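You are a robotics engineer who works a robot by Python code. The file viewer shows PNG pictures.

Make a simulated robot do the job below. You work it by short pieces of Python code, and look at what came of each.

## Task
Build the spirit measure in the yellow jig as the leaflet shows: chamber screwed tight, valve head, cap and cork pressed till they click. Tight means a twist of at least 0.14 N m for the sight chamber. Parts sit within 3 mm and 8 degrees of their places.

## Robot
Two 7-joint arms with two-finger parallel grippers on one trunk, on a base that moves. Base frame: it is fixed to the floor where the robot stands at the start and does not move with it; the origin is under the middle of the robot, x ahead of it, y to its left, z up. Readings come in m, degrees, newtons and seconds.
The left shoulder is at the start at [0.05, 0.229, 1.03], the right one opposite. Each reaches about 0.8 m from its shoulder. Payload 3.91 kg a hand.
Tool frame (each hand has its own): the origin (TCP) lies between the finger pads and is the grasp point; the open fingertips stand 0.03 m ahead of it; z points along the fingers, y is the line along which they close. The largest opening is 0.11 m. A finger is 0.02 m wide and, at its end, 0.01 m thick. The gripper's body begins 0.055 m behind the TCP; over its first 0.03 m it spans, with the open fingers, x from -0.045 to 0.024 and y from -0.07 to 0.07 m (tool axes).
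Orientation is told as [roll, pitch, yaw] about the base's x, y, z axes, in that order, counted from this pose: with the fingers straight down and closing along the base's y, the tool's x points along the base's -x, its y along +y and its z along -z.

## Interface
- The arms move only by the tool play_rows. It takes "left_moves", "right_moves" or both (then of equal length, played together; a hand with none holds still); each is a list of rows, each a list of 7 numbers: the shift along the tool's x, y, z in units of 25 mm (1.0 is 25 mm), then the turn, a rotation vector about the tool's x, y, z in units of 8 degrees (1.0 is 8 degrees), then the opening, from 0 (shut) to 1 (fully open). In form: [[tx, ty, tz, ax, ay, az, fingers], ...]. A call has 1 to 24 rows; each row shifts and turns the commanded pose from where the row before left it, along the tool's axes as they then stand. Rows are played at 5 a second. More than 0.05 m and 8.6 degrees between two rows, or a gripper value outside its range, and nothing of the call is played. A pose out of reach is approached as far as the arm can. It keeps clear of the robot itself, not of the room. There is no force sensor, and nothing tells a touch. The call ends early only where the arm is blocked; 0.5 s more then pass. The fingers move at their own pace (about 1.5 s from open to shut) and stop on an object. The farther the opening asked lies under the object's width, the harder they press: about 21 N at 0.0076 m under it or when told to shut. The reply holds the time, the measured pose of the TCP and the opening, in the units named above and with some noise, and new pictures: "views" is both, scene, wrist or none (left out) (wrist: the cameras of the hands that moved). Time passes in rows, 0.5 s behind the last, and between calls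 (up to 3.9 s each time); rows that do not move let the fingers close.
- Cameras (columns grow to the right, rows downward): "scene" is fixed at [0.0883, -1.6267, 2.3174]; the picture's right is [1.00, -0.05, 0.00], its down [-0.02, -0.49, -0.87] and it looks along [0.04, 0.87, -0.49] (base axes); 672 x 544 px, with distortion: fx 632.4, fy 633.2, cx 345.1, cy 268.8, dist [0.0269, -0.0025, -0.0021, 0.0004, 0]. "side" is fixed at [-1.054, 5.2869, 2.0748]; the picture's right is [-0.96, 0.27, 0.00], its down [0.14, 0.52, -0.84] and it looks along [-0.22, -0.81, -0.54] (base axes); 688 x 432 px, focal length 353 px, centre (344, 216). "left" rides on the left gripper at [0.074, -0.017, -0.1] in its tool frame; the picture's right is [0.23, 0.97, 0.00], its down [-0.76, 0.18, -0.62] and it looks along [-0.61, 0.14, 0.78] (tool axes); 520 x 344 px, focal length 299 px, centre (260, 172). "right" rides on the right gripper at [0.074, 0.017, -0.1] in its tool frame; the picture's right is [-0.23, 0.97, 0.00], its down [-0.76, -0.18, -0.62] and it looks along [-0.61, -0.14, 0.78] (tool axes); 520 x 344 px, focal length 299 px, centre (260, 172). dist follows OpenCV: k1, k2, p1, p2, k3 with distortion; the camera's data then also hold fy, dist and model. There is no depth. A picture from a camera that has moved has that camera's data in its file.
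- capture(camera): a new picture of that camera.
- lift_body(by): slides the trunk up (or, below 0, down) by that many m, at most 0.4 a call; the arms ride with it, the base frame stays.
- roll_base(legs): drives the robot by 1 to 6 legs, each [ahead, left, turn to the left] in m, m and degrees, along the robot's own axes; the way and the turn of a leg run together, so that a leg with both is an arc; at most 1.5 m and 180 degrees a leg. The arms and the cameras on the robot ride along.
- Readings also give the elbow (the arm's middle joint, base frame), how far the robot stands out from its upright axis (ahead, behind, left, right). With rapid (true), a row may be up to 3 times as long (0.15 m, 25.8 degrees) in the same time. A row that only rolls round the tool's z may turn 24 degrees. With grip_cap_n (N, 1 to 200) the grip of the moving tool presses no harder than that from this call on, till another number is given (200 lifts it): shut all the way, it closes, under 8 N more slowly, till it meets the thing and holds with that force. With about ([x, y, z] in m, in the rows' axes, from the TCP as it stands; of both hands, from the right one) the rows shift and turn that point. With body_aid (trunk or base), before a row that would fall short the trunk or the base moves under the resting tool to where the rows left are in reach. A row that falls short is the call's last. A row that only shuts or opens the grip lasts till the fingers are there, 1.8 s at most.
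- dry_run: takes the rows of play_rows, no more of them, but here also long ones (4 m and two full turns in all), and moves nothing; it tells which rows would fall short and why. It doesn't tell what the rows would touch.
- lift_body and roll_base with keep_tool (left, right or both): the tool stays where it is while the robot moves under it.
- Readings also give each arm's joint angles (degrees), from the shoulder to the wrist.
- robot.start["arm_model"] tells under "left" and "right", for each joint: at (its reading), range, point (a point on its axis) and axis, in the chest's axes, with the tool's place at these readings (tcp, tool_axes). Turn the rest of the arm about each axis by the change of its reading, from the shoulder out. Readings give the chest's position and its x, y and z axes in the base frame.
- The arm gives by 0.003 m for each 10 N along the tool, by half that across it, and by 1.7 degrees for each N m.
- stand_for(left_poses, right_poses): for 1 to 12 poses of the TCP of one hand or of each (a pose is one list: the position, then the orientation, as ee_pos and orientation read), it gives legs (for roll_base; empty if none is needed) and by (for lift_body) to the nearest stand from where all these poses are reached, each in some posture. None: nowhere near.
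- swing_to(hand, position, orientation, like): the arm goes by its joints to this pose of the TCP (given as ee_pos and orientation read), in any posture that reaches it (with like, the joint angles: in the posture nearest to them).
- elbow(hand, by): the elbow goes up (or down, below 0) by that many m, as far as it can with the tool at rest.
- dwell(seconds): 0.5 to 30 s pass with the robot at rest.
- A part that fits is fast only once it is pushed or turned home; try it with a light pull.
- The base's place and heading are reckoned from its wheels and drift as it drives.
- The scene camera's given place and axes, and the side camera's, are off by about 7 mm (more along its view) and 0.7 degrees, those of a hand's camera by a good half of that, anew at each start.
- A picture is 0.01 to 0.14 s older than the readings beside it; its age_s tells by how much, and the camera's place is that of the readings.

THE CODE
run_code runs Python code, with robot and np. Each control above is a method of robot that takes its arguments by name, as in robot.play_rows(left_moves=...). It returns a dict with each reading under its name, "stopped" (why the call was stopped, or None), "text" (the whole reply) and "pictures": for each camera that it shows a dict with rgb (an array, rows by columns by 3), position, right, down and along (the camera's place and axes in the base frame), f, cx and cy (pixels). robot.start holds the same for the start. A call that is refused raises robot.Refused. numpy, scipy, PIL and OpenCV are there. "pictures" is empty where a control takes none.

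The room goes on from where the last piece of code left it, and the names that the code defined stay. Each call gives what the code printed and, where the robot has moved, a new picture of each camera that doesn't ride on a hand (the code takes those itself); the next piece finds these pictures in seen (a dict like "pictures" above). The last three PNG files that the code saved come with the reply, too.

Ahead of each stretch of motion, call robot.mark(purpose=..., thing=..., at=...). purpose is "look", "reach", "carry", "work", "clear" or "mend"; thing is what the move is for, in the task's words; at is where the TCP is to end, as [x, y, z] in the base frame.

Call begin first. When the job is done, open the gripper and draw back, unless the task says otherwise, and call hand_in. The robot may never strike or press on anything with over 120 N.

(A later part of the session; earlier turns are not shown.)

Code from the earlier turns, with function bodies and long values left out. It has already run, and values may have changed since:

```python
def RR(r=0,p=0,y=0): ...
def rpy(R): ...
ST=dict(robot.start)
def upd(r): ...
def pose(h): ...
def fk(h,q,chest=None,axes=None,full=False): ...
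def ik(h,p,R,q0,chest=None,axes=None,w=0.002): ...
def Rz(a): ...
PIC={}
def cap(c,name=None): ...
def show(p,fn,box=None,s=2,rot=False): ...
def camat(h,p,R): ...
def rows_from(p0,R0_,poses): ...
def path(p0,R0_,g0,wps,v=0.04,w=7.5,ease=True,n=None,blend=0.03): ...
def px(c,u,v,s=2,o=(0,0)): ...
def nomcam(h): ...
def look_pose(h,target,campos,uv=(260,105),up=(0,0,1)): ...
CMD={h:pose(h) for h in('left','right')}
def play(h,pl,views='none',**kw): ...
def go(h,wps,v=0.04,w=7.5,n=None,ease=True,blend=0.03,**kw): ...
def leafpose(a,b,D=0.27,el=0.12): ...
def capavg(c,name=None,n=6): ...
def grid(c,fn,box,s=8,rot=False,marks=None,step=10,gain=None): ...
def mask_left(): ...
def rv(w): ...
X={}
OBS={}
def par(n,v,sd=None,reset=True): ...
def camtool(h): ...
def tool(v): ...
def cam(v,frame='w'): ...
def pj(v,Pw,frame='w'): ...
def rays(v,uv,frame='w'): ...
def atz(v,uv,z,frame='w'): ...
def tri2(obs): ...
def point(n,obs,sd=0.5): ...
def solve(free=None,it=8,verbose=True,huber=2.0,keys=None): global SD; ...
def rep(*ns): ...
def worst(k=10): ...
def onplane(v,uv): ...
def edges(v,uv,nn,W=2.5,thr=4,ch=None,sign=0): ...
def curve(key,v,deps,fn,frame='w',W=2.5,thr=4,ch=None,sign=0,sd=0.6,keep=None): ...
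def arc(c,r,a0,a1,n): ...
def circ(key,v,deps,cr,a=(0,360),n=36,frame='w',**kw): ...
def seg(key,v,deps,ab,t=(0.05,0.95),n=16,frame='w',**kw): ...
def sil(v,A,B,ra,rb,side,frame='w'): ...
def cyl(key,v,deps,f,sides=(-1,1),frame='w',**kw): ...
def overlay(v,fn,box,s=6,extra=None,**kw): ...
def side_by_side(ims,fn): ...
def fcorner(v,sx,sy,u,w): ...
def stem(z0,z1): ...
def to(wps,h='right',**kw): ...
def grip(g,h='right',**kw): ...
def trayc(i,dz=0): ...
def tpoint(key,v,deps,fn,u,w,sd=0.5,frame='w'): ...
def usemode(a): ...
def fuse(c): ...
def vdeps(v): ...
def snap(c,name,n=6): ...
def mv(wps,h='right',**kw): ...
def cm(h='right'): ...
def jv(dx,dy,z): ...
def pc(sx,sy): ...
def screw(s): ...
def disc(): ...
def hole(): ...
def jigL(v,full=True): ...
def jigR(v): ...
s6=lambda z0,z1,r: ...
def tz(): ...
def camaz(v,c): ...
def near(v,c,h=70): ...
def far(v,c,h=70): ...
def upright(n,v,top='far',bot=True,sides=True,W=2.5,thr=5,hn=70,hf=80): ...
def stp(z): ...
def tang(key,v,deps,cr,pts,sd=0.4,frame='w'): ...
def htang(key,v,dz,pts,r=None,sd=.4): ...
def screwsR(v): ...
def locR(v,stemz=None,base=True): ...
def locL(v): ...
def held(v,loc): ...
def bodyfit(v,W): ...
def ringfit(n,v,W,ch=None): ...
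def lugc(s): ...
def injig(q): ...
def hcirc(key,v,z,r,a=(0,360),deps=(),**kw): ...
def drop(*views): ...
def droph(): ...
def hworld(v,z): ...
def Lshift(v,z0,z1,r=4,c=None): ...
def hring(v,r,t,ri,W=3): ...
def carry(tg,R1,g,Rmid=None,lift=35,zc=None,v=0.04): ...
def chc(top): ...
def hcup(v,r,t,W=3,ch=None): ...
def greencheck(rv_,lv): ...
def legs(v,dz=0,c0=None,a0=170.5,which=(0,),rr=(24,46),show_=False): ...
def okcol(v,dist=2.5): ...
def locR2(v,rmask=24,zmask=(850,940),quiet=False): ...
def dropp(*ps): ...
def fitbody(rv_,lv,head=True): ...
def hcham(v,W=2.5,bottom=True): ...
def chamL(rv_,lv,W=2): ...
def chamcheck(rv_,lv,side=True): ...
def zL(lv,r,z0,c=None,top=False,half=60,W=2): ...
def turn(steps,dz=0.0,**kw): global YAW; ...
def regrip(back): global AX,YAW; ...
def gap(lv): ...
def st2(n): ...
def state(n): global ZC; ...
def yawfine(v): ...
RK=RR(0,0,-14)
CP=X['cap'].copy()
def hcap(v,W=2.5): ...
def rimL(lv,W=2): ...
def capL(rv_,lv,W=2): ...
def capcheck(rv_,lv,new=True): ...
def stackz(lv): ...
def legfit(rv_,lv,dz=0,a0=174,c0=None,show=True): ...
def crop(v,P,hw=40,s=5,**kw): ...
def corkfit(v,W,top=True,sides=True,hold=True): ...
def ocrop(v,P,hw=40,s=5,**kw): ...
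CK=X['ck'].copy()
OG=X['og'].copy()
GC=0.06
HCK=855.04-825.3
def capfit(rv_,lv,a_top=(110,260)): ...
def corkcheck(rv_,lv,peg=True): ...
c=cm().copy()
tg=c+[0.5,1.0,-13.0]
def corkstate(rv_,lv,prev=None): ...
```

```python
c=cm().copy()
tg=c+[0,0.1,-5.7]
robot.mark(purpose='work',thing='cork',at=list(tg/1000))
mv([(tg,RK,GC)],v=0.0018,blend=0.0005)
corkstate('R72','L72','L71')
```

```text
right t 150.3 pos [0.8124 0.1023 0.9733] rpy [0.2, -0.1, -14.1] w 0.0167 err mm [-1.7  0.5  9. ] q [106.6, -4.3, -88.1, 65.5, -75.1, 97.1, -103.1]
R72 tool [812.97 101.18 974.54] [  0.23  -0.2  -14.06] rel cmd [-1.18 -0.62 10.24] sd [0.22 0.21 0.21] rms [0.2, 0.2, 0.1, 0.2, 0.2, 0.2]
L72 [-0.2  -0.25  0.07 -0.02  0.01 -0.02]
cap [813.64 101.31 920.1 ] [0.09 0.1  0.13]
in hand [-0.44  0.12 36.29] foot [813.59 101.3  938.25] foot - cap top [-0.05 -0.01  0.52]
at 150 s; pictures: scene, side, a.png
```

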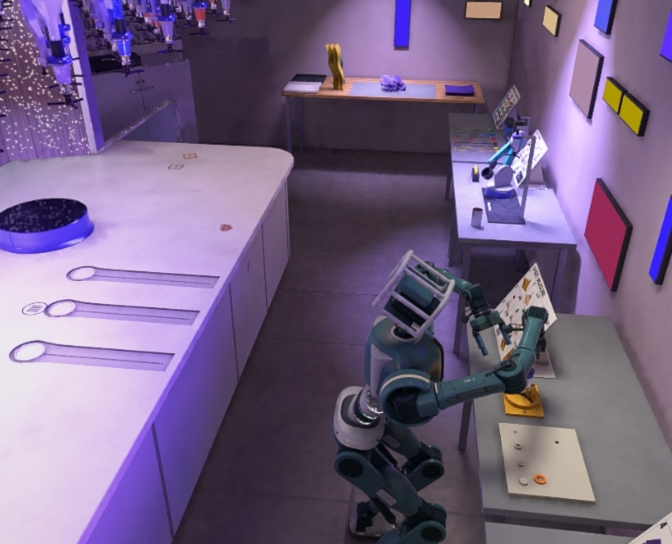

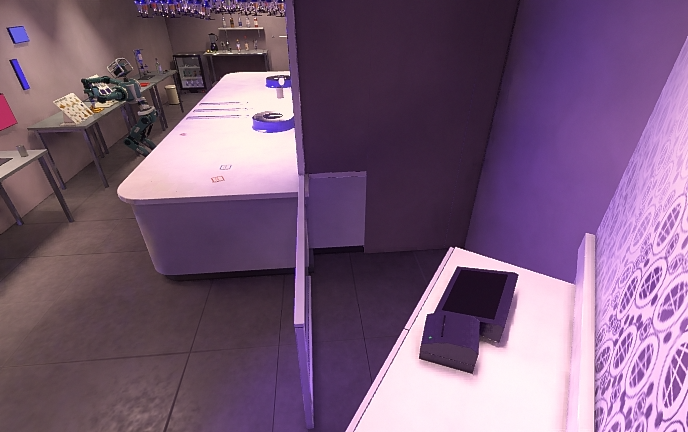

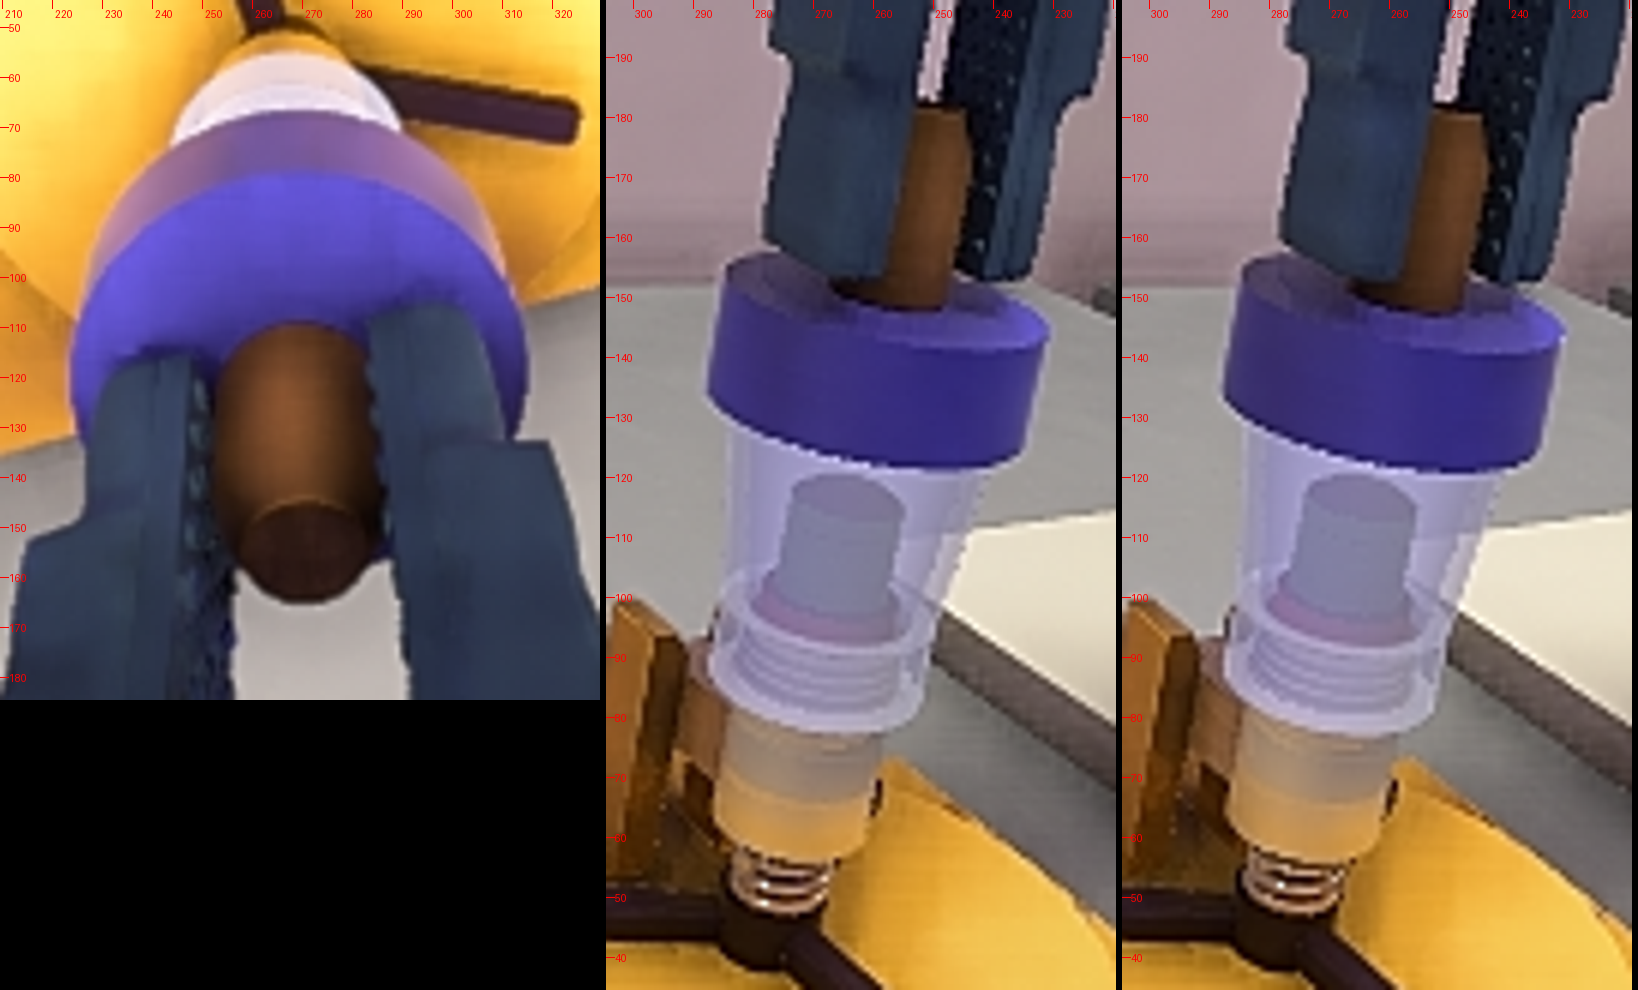

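```python
c=cm().copy()
tg=c.copy();tg[2]=977.2
robot.mark(purpose='work',thing='cork',at=list(tg/1000))
mv([(tg,RK,GC)],v=0.0035,blend=0.0005)
snap('right','R73');snap('left','L73');locR2('R73',30,(850,955));locL('L73')
side_by_side([grid(PIC['R73'],None,(210,45,330,185),5)]+[grid(PIC[v],None,(220,35,305,200),6,rot=True) for v in('L72','L73')],'a.png')
```

```text
right t 151.5 pos [0.8151 0.1021 0.9775] rpy [-0.2, 0.1, -14.0] w 0.0167 err mm [1.  0.3 0.3] q [107.0, -4.8, -87.9, 64.5, -74.8, 97.9, -103.5]
R73 tool [814.75 101.65 977.4 ] [ -0.12   0.09 -14.05] rel cmd [ 0.6  -0.15  0.2 ] sd [0.22 0.21 0.22] rms [0.3, 0.2, 0.2, 0.2, 0.2, 0.4]
L73 [ 0.1  -0.04  0.12 -0.01 -0.01  0.  ]
at 152 s; pictures: scene, side, a.png
```

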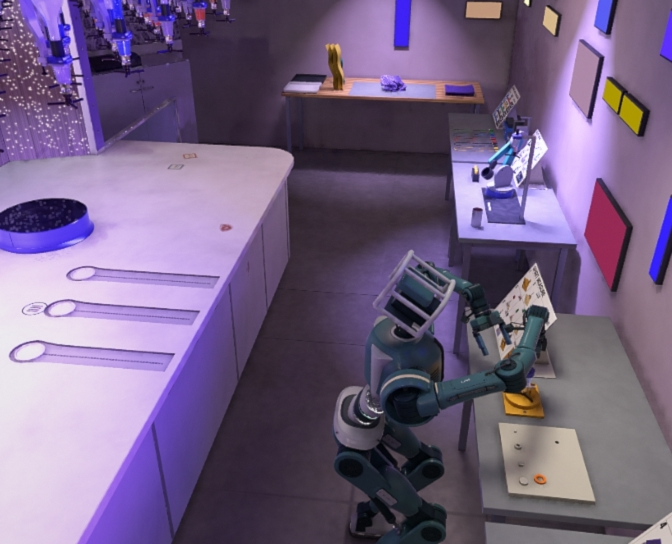

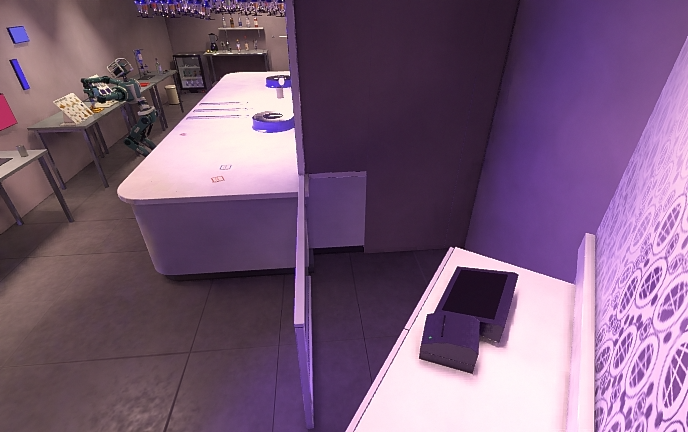

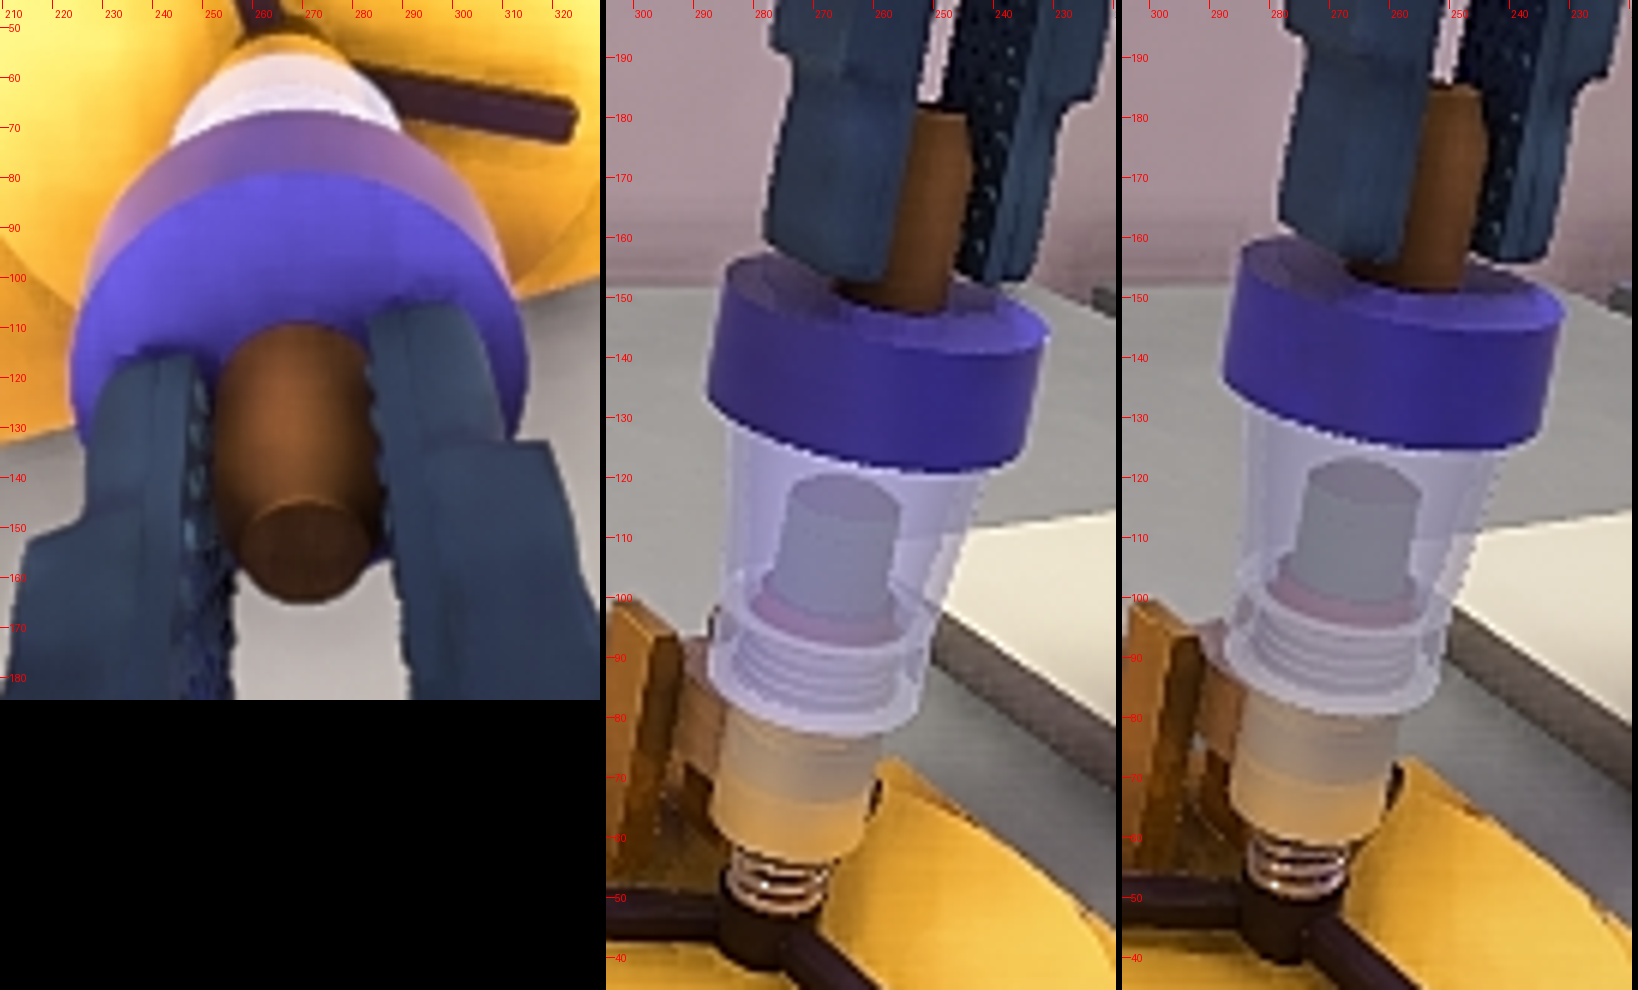

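```python
c=cm().copy()
dn=c+[-0.5,0.2,-3.7]
robot.mark(purpose='work',thing='cork',at=list(dn/1000))
mv([(dn,RK,GC)],v=0.002,blend=0.0005)
robot.mark(purpose='clear',thing='cork',at=list((dn+[0,0,45])/1000))
play('right',[(dn/1000,RK,0.3)])
tg=np.array([OG[0]-0.4,OG[1]+0.2,851.5])
robot.mark(purpose='reach',thing='orange ring',at=list(tg/1000))
pl=path(*CMD['right'],0.3,[((dn+[0,0,50])/1000,RK,0.4),((dn+[-10,-70,45])/1000,RK,0.46),((tg+[3,15,50])/1000,RK,0.48),((tg+[0,0,16])/1000,RK,0.48)],v=0.04,blend=0.018)
pl+=[((tg+[0,0,z])/1000,RK,0.48) for z in(5,0)]
for p,R,g in pl: print((p*1000).round(1),round(g,2))
assert pl[1][0][2]>1.010
play('right',pl)
snap('right','R74');snap('left','L74');locL('L74');vdeps('R74')
for W in(3,2):
    ringfit('og','R74',W);solve(free=['v_R74'],verbose=False)
p,R=tool('R74');print(p.round(2),'true-cmd',(p-cm()).round(2),SD['v_R74'].round(2),'ring in tool',(R.T@(np.r_[OG[:2],tz()]-p)).round(2),[(k,round(float(np.sqrt(np.mean(o[1]()**2))),1)) for k,o in OBS.items() if k[-1]=='R74'])
side_by_side([overlay('R74',None,(170,20,370,220),4),grid(PIC['L74'],None,(215,10,345,195),4,rot=True)],'a.png')
```

```text
right t 152.7 pos [0.8137 0.1021 0.9745] rpy [-0.1, 0.1, -14.0] w 0.0167 err mm [0.  0.1 1. ] q [106.7, -4.6, -88.0, 65.1, -75.0, 97.5, -103.1]
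right t 153.2 pos [0.814  0.1027 0.9734] rpy [-0.2, 0.1, -14.0] w 0.0328 err mm [ 0.3  0.7 -0.1] q [106.7, -4.6, -88.1, 65.2, -75.0, 97.4, -103.1]
[813.6 102.  991.9] 0.34
[ 812.4   93.5 1019.6] 0.4
[ 807.7   60.4 1020.5] 0.44
[ 802.5   24.7 1014.8] 0.46
[ 797.3   -9.3 1001.8] 0.46
[792.1 -43.1 988.2] 0.47
[786.9 -76.9 974.5] 0.47
[ 781.7 -110.8  960.8] 0.47
[ 776.5 -144.6  947.1] 0.47
[ 771.4 -178.4  933.5] 0.47
[ 766.2 -212.2  919.8] 0.48
[ 761.  -245.5  905.5] 0.48
[ 757.2 -267.3  879.3] 0.48
[ 756.2 -272.5  867.5] 0.48
[ 756.2 -272.5  856.5] 0.48
[ 756.2 -272.5  851.5] 0.48
right t 156.7 pos [ 0.7576 -0.2707  0.8499] rpy [-0.1, -0.1, -14.0] w 0.0528 err mm [ 1.4  1.8 -1.6] q [94.7, 58.6, -94.4, 103.1, -87.8, 89.1, -129.8]
L74 [ 0.03  0.04 -0.08  0.    0.01  0.01]
[ 757.17 -270.83  850.6 ] true-cmd [ 0.96  1.7  -0.9 ] [0.16 0.11 0.3  0.08 0.08 0.08] ring in tool [ 0.16 -1.93 35.55] [(('ogt', 'R74'), 0.2), (('ogh', 'R74'), 0.9), (('ogb', 'R74'), 0.5)]
at 157 s; pictures: scene, side, a.png
```

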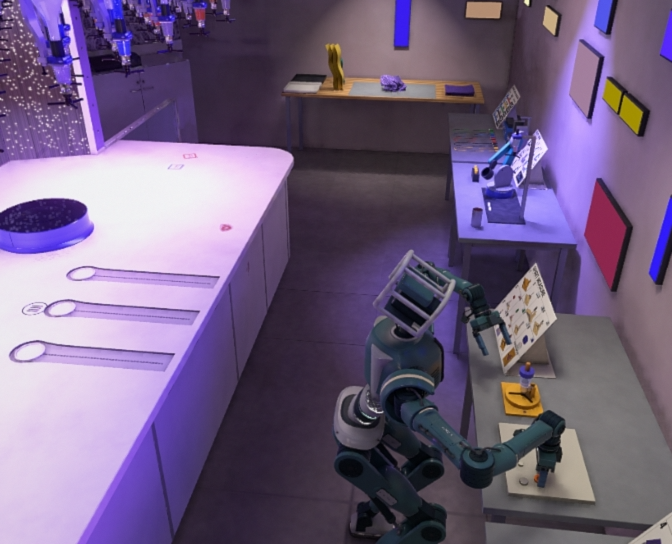

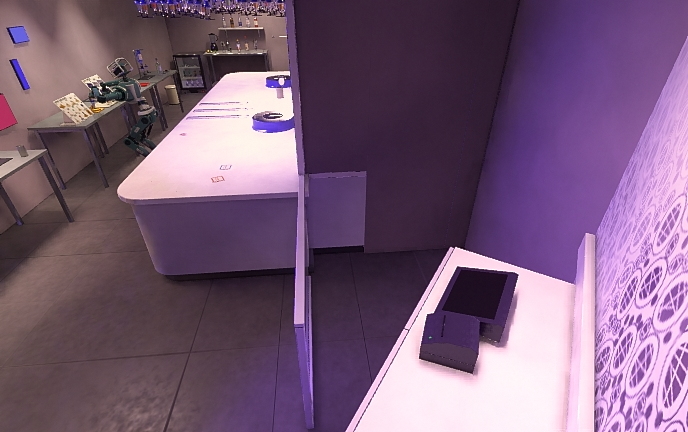

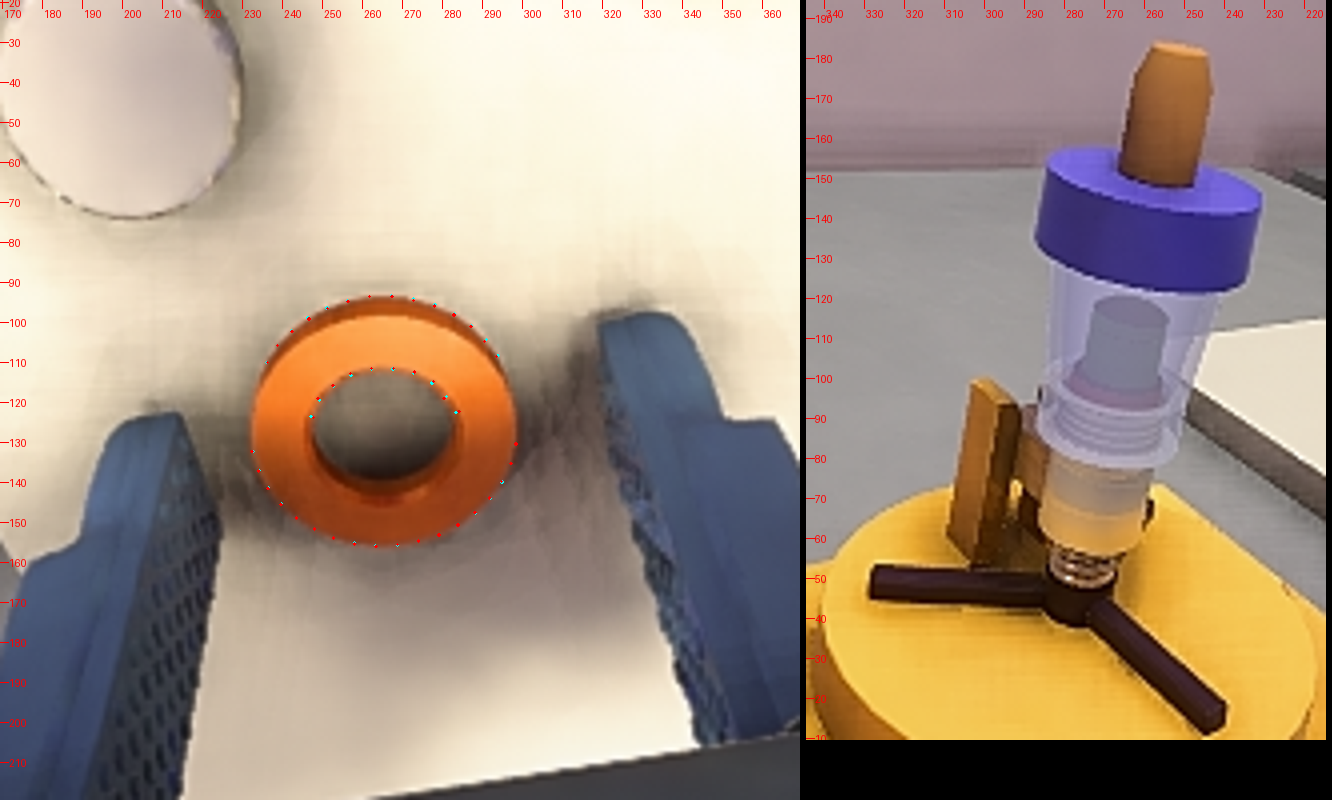

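```python
c=cm().copy()
tg=c+[-0.6,-1.6,-4.9]
robot.mark(purpose='reach',thing='orange ring',at=list(tg/1000))
mv([(tg,RK,0.44)],v=0.003,blend=0.0005)
snap('right','R75');vdeps('R75')
for W in(3,2):
    ringfit('og','R75',W);solve(free=['v_R75'],verbose=False)
p,R=tool('R75');print(p.round(2),'true-cmd',(p-cm()).round(2),SD['v_R75'].round(2),'ring in tool',(R.T@(np.r_[OG[:2],tz()]-p)).round(2),[(k,round(float(np.sqrt(np.mean(o[1]()**2))),1)) for k,o in OBS.items() if k[-1]=='R75'])
overlay('R75','a.png',(190,70,350,190),6)
```

```text
right t 158.3 pos [ 0.7575 -0.2734  0.8478] rpy [-0.1, -0.1, -14.1] w 0.0486 err mm [1.9 0.7 1.2] q [94.3, 59.1, -94.5, 103.3, -88.2, 88.7, -130.1]
[ 755.6  -273.34  847.02] true-cmd [-0.    0.79  0.42] [0.16 0.11 0.29 0.08 0.08 0.08] ring in tool [-0.78  0.86 31.97] [(('ogt', 'R75'), 0.4), (('ogh', 'R75'), 1.0), (('ogb', 'R75'), 0.3)]
at 158 s; pictures: scene, side, a.png
```

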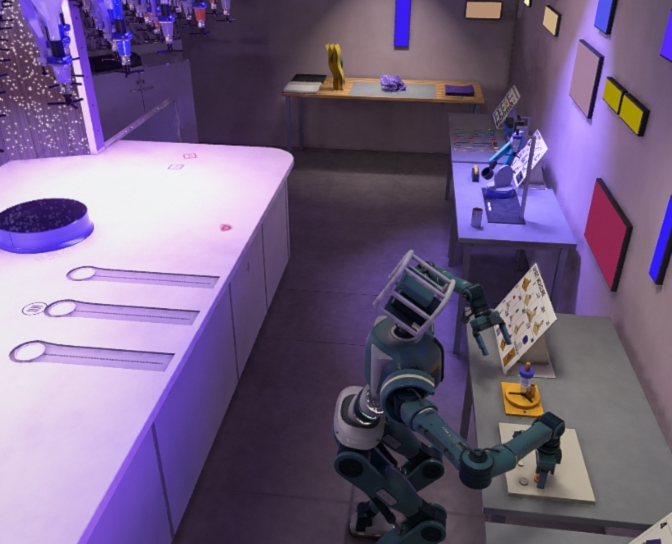

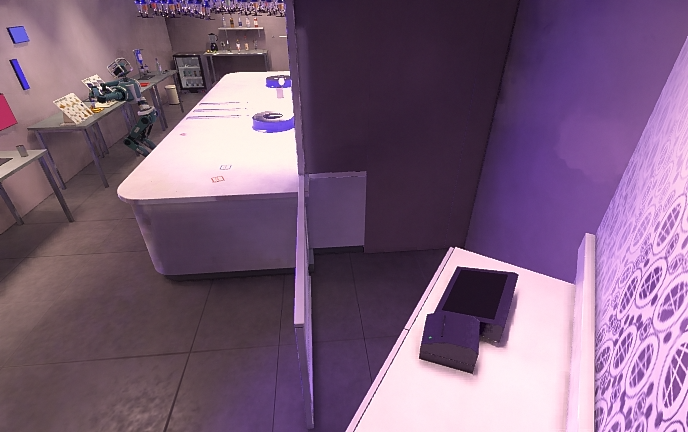

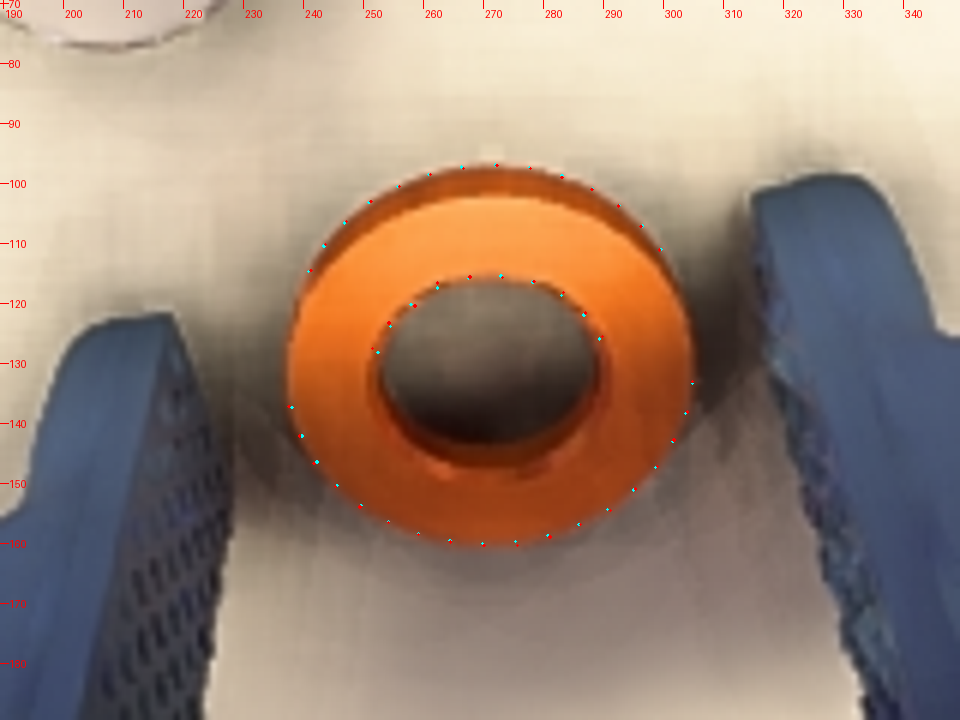

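```python
GO=0.22
c=cm().copy()
tg=c+[0.6,0.2,-1.1]
robot.mark(purpose='reach',thing='orange ring',at=list(tg/1000))
play('right',[(tg/1000,RK,0.38),(tg/1000,RK,GO)])
snap('right','R76');vdeps('R76')
print(ST['right_width'])
droph();par('h',[-0.3,0,31],[1,.3,1.5])
for W in(3,2): hring('R76',OG[2],OG[3],OG[4],W);solve(free=['h'],verbose=False)
print(X['h'].round(2),SD['h'].round(2))
overlay('R76','a.png',(190,70,350,190),6)
```

```text
right t 159.0 pos [ 0.756  -0.2741  0.8473] rpy [0.0, -0.2, -14.1] w 0.0332 err mm [-0.2 -0.2  1.8] q [94.2, 59.1, -94.6, 103.3, -88.3, 88.5, -130.1]
0.0332
[-0.99  0.02 30.91] [0.24 0.09 0.44]
at 159 s; pictures: scene, side, a.png
```

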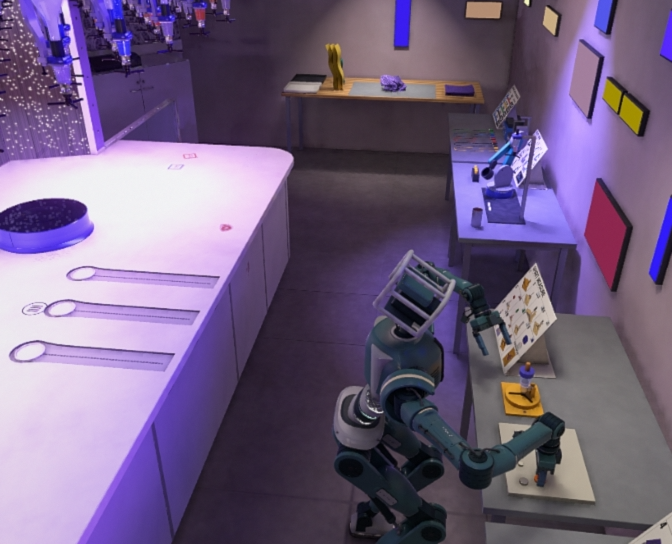

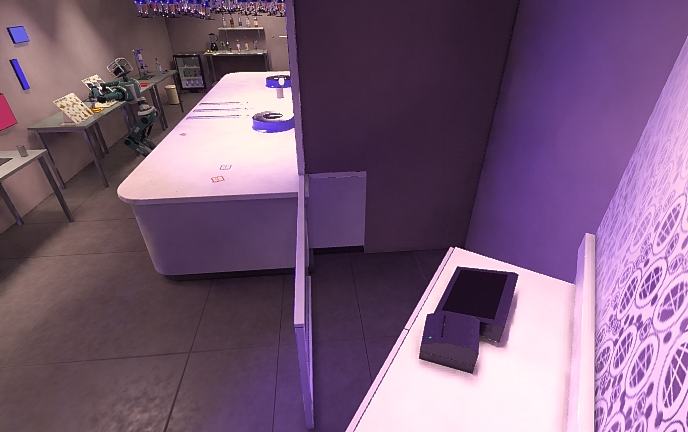

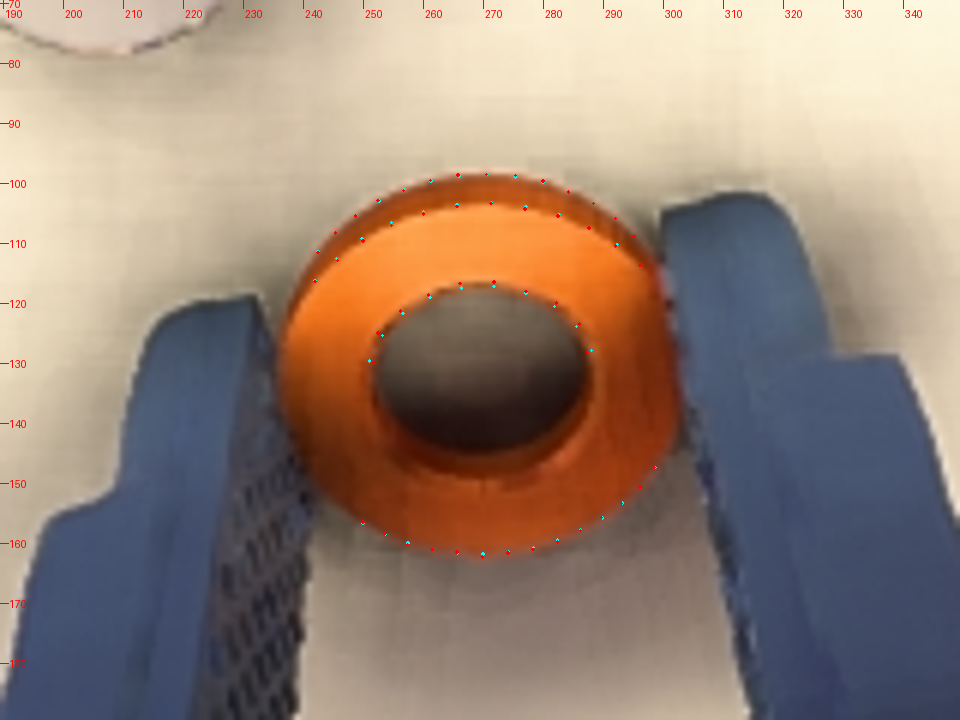

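```python
def stackL(lv):
    c0=X['cs'].copy();dropp('cs');par('cs',c0,[.7,.7,.5])
    for W in(2,1.5):
        circ('csb',lv,['cs'],lambda:(*X['cs'],CP[2]),a=near(lv,X['cs'],70),n=20,W=W,thr=10)
        circ('cst',lv,['cs'],lambda:(X['cs'][0],X['cs'][1],X['cs'][2]+CP[3],CP[2]),a=near(lv,X['cs'],70),n=16,W=W,thr=10)
        cyl('css',lv,['cs'],lambda:(X['cs']+[0,0,2],X['cs']+[0,0,15],CP[2],CP[2]),n=6,W=W,thr=10)
        solve(free=['cs'],verbose=False)
    print('cap',X['cs'].round(2))
X['cs']=np.array([813.9,101.6,920.55]);stackL('L74')
print('cork top',zL('L74',6.1,968.3,c=X['cs'],half=50));legfit(None,'L74',show=False)
c=cm().copy()
tg=np.array([X['cs'][0]-0.97+0.3,X['cs'][1]+0.24,1002.5])
robot.mark(purpose='carry',thing='orange ring',at=list(tg/1000))
mid=c+(tg-c)*0.22;mid[2]=960
pl=[((c+[0,0,6])/1000,RK,GO)]
pl+=path((c+[0,0,6])/1000,RK,GO,[((c+[0,0,40])/1000,RK,GO),(mid/1000,RK,GO),((tg+[-8,-55,14])/1000,RK,GO),((tg+[0,0,9])/1000,RK,GO)],v=0.04,blend=0.02)
pl+=[((tg+[0,0,3])/1000,RK,GO),(tg/1000,RK,GO)]
for p,R,g in pl: print((p*1000).round(1))
play('right',pl)
snap('right','R77');snap('left','L77');locR2('R77',30,(850,970));locL('L77')
side_by_side([grid(PIC['R77'],None,(200,30,340,200),5),grid(PIC['L77'],None,(205,110,305,225),7,rot=True)],'a.png')
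```

```text
cap [813.69 101.3  920.36]
cork top [ -0.01 968.06]
legs [813.38 101.67 833.31 173.16   3.97] sd [1.26 1.38 1.09 0.79 0.08] jig [813.61 101.94 829.17  59.51   5.68] [(('lg0-1', 'L74'), 0.12), (('lg01', 'L74'), 0.11), (('lg2-1', 'L74'), 0.31), (('lg21', 'L74'), 0.7)]
[ 756.2 -273.9  851.5]
[ 756.3 -273.4  870.2]
[ 758.8 -257.1  900.7]
[ 763.  -229.1  925.9]
[ 767.3 -200.9  950.5]
[ 772.3 -167.7  965.6]
[ 777.9 -131.3  974.3]
[783.4 -94.8 982.9]
[789.  -58.3 991.6]
[ 794.6  -21.9 1000.2]
[ 800.1   14.6 1008.9]
[ 805.7   51.2 1014.8]
[ 811.1   88.5 1012.7]
[ 813.   101.5 1011.5]
[ 813.   101.5 1005.5]
[ 813.   101.5 1002.5]
right t 162.5 pos [0.8118 0.1006 1.0035] rpy [-0.1, -0.2, -14.1] w 0.0332 err mm [-1.2 -0.9  1. ] q [110.1, -5.0, -87.2, 63.1, -72.6, 99.8, -104.1]
R77 tool [ 811.38   99.92 1003.4 ] [ -0.03  -0.2  -14.  ] rel cmd [-1.64 -1.62  0.9 ] sd [0.24 0.23 0.24] rms [0.2, 0.2, 0.1, 0.2, 0.2, 0.2]
L77 [-0.02 -0.01 -0.08  0.    0.01  0.  ]
at 163 s; pictures: scene, side, a.png
```

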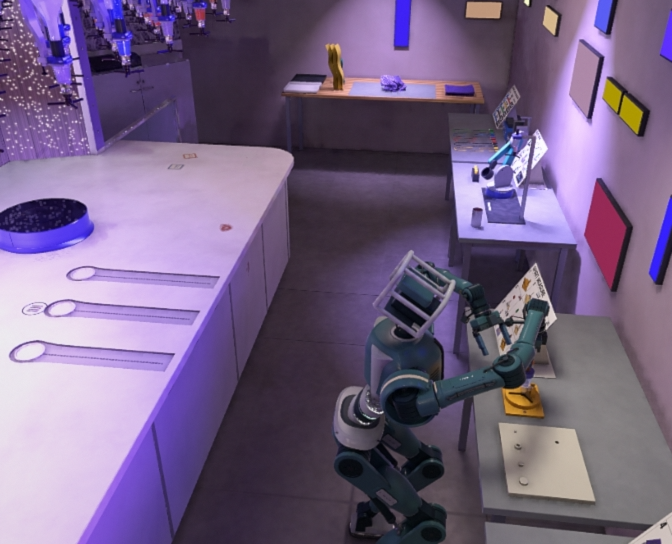

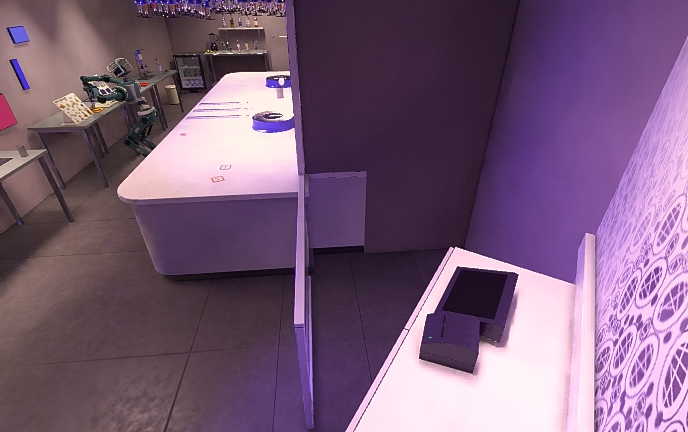

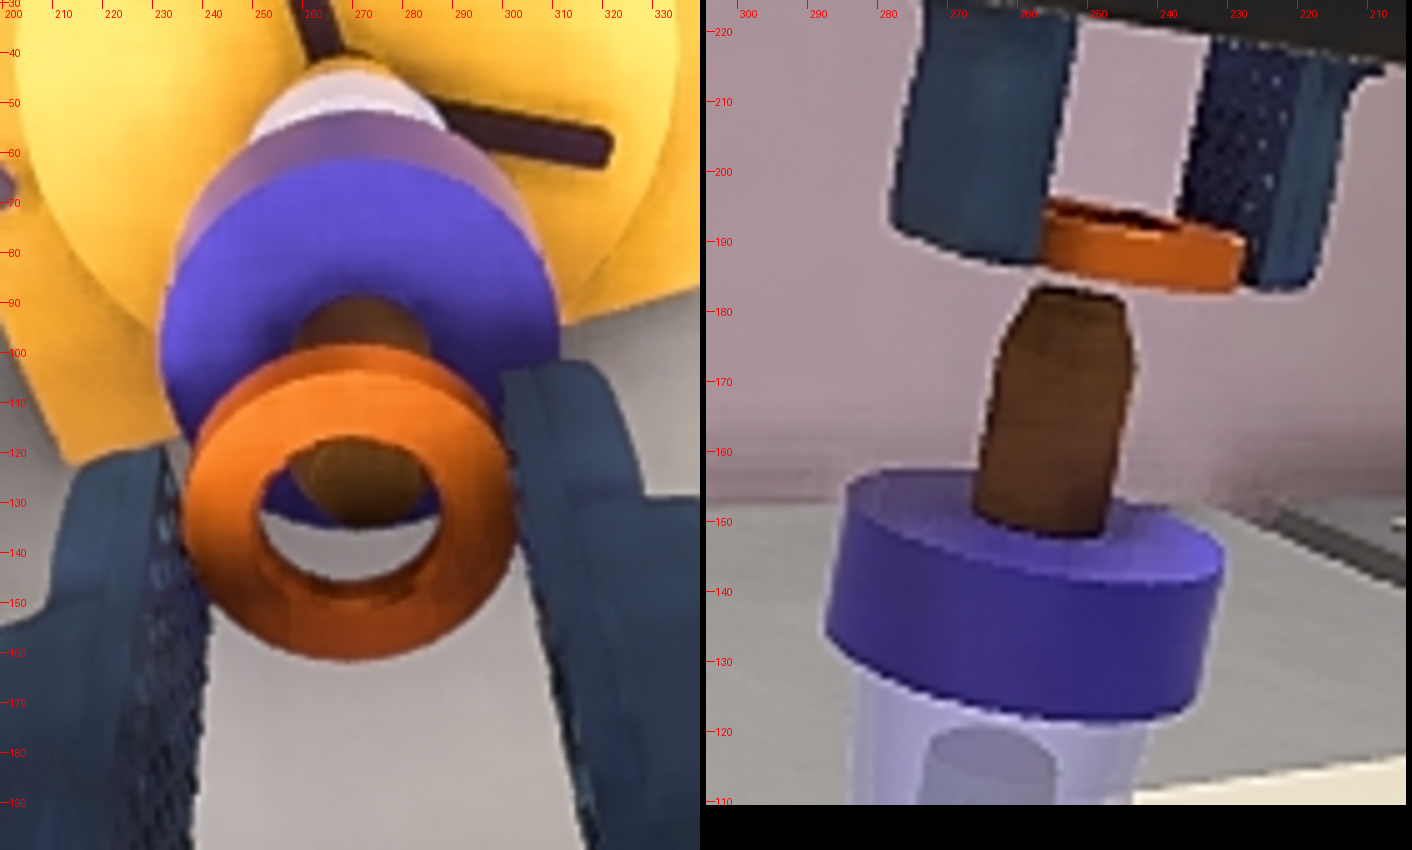

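```python
def ringcheck(rv_,lv):
    capfit(rv_,lv)
    h0=X['h'].copy();droph();par('h',h0,[.7,.3,1.5])
    for W in(2.5,2,1.5):
        hring(rv_,OG[2],OG[3],OG[4],W)
        circ('hbl',lv,['h'],lambda:(*hworld(rv_,0),OG[2]),a=(125,205),n=12,W=W,thr=10)
        solve(free=['h'],verbose=False)
    print('in hand',X['h'].round(2),'ring bottom',hworld(rv_,0).round(2),'rel cap top',(hworld(rv_,0)-X['cs']-[0,0,CP[3]]).round(2))
    side_by_side([overlay(rv_,None,(210,45,330,185),6),overlay(lv,None,(215,110,305,205),9,rot=True)],'a.png')
ringcheck('R77','L77')
```

```text
cap [813.67 101.34 920.39] [0.09 0.11 0.13]
in hand [-0.83  0.04 30.62] ring bottom [812.29  99.71 972.79] rel cap top [-1.38 -1.62 34.77]
at 163 s; pictures: a.png
```

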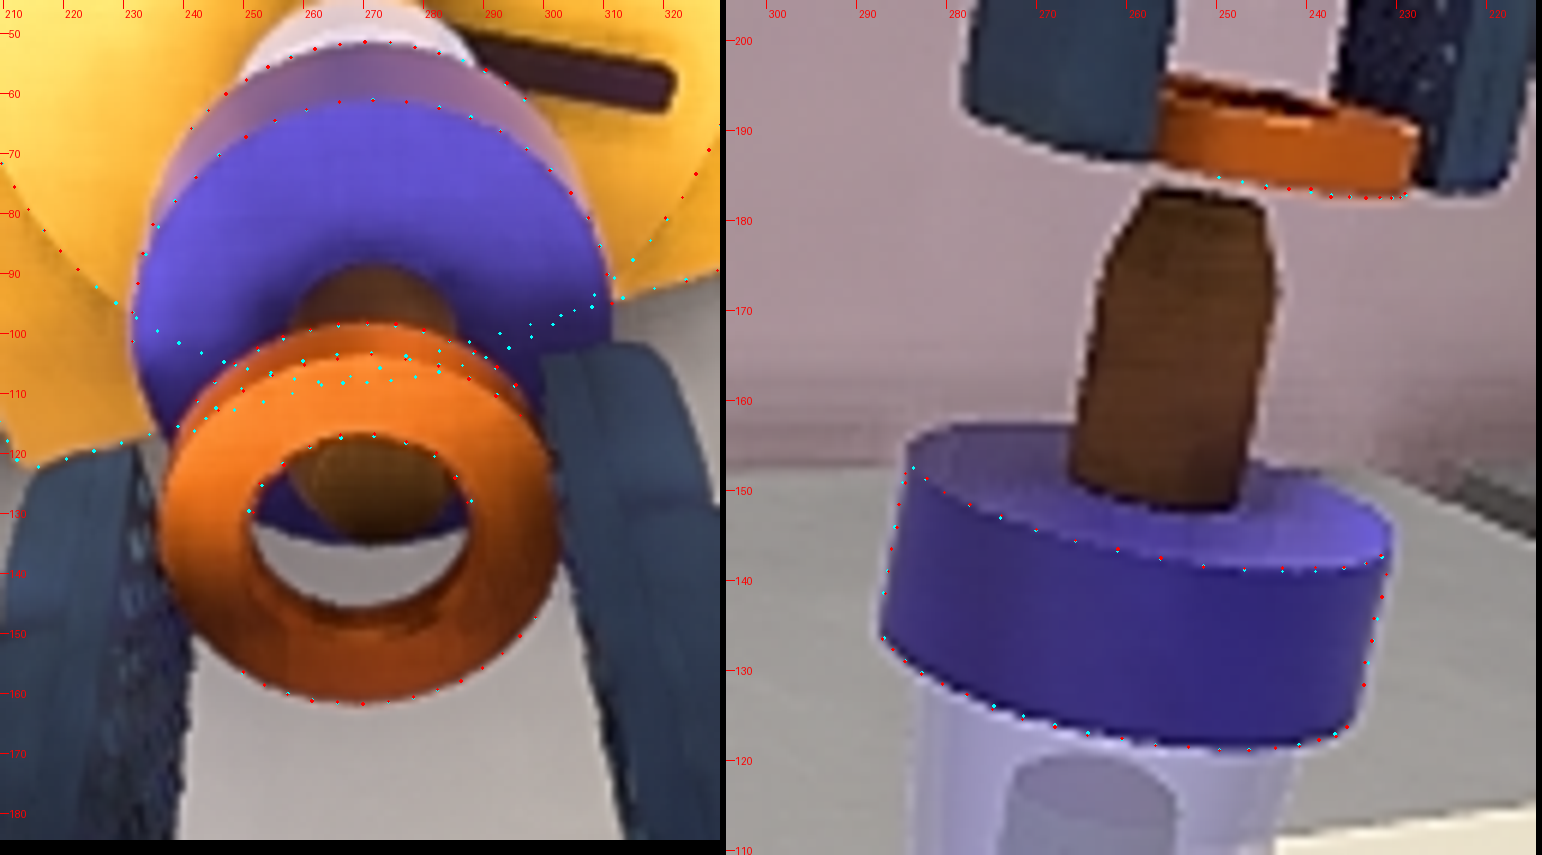

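```python
c=cm().copy()
tg=c+[1.1,1.25,-8.0]
robot.mark(purpose='carry',thing='orange ring',at=list(tg/1000))
mv([(c+[1.1,1.25,-3],RK,GO),(tg,RK,GO)],v=0.003,blend=0.0005)
snap('right','R78');snap('left','L78');locR2('R78',30,(850,970));locL('L78')
ringcheck('R78','L78')
```

```text
right t 163.9 pos [0.8137 0.1042 0.9941] rpy [-0.1, -0.1, -14.1] w 0.0332 err mm [-0.4  1.4 -0.4] q [109.2, -5.4, -87.8, 62.8, -73.1, 99.0, -104.3]
R78 tool [813.7  103.06 994.23] [ -0.16  -0.2  -14.01] rel cmd [-0.41  0.28 -0.27] sd [0.23 0.23 0.24] rms [0.2, 0.2, 0.1, 0.3, 0.2, 0.2]
L78 [-0.01  0.04 -0.07  0.    0.01  0.  ]
cap [813.55 101.71 920.48] [0.09 0.1  0.13]
in hand [-0.84  0.03 30.62] ring bottom [814.61 102.79 963.61] rel cap top [ 1.06  1.08 25.49]
at 164 s; pictures: scene, side, a.png
```

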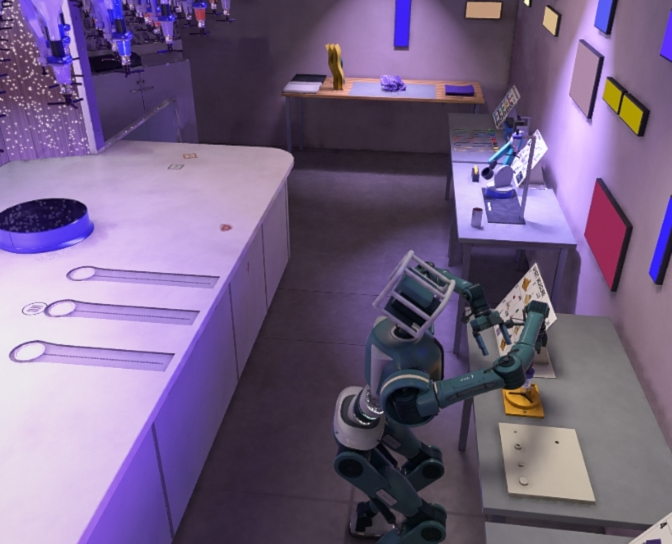

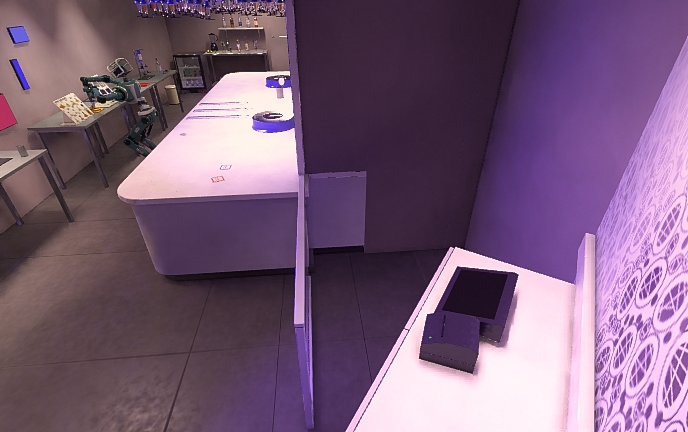

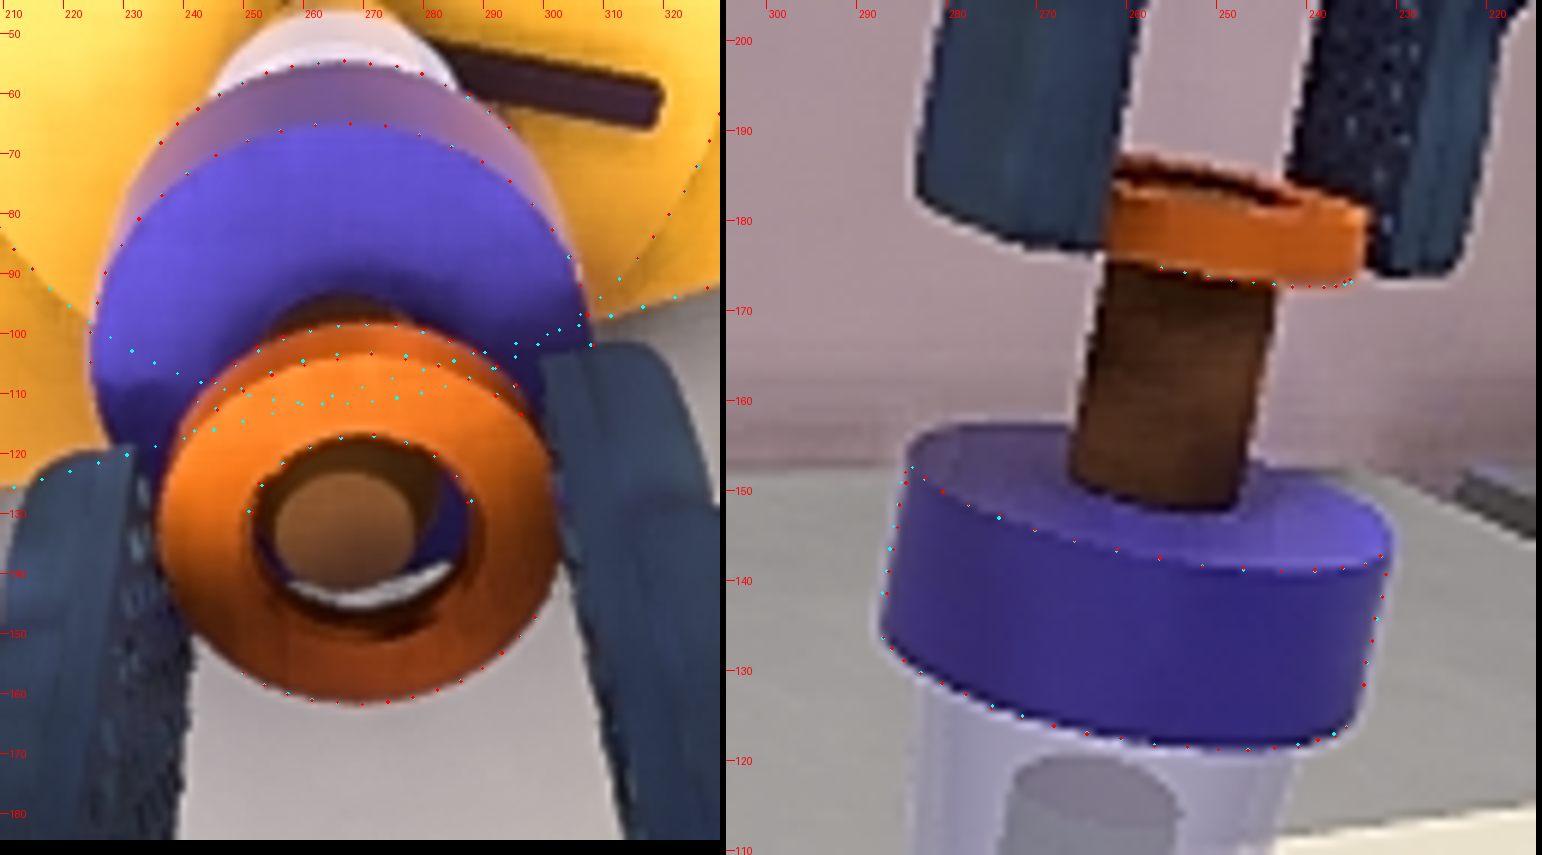

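```python
c=cm().copy()
tg=c+[-0.9,-0.8,-25.4]
robot.mark(purpose='carry',thing='orange ring',at=list(tg/1000))
pl=[((c+[-0.9,-0.8,z])/1000,RK,GO) for z in(-0.6,-2.5,-5,-8.5,-12.5,-16.5,-20,-23,-24.8,-25.4)]
play('right',pl)
snap('right','R79');snap('left','L79');locR2('R79',30,(850,970));locL('L79')
print(hworld('R79',0)-X['cs']-[0,0,CP[3]])
side_by_side([grid(PIC['R79'],None,(200,30,340,200),5),grid(PIC['L79'],None,(205,100,305,215),7,rot=True)],'a.png')
```

```text
right t 166.2 pos [0.8131 0.1021 0.9692] rpy [-0.1, -0.1, -14.1] w 0.0332 err mm [-0.1  0.1  0.1] q [107.0, -4.4, -89.0, 65.9, -74.5, 96.6, -102.9]
R79 tool [812.59 101.62 970.13] [ -0.07  -0.13 -13.95] rel cmd [-0.63 -0.36  1.03] sd [0.22 0.21 0.21] rms [0.2, 0.2, 0.1, 0.2, 0.2, 0.2]
L79 [ 0.03  0.04 -0.09  0.    0.01  0.  ]
[-0.0782 -0.3077  1.3875]
at 166 s; pictures: scene, side, a.png
```

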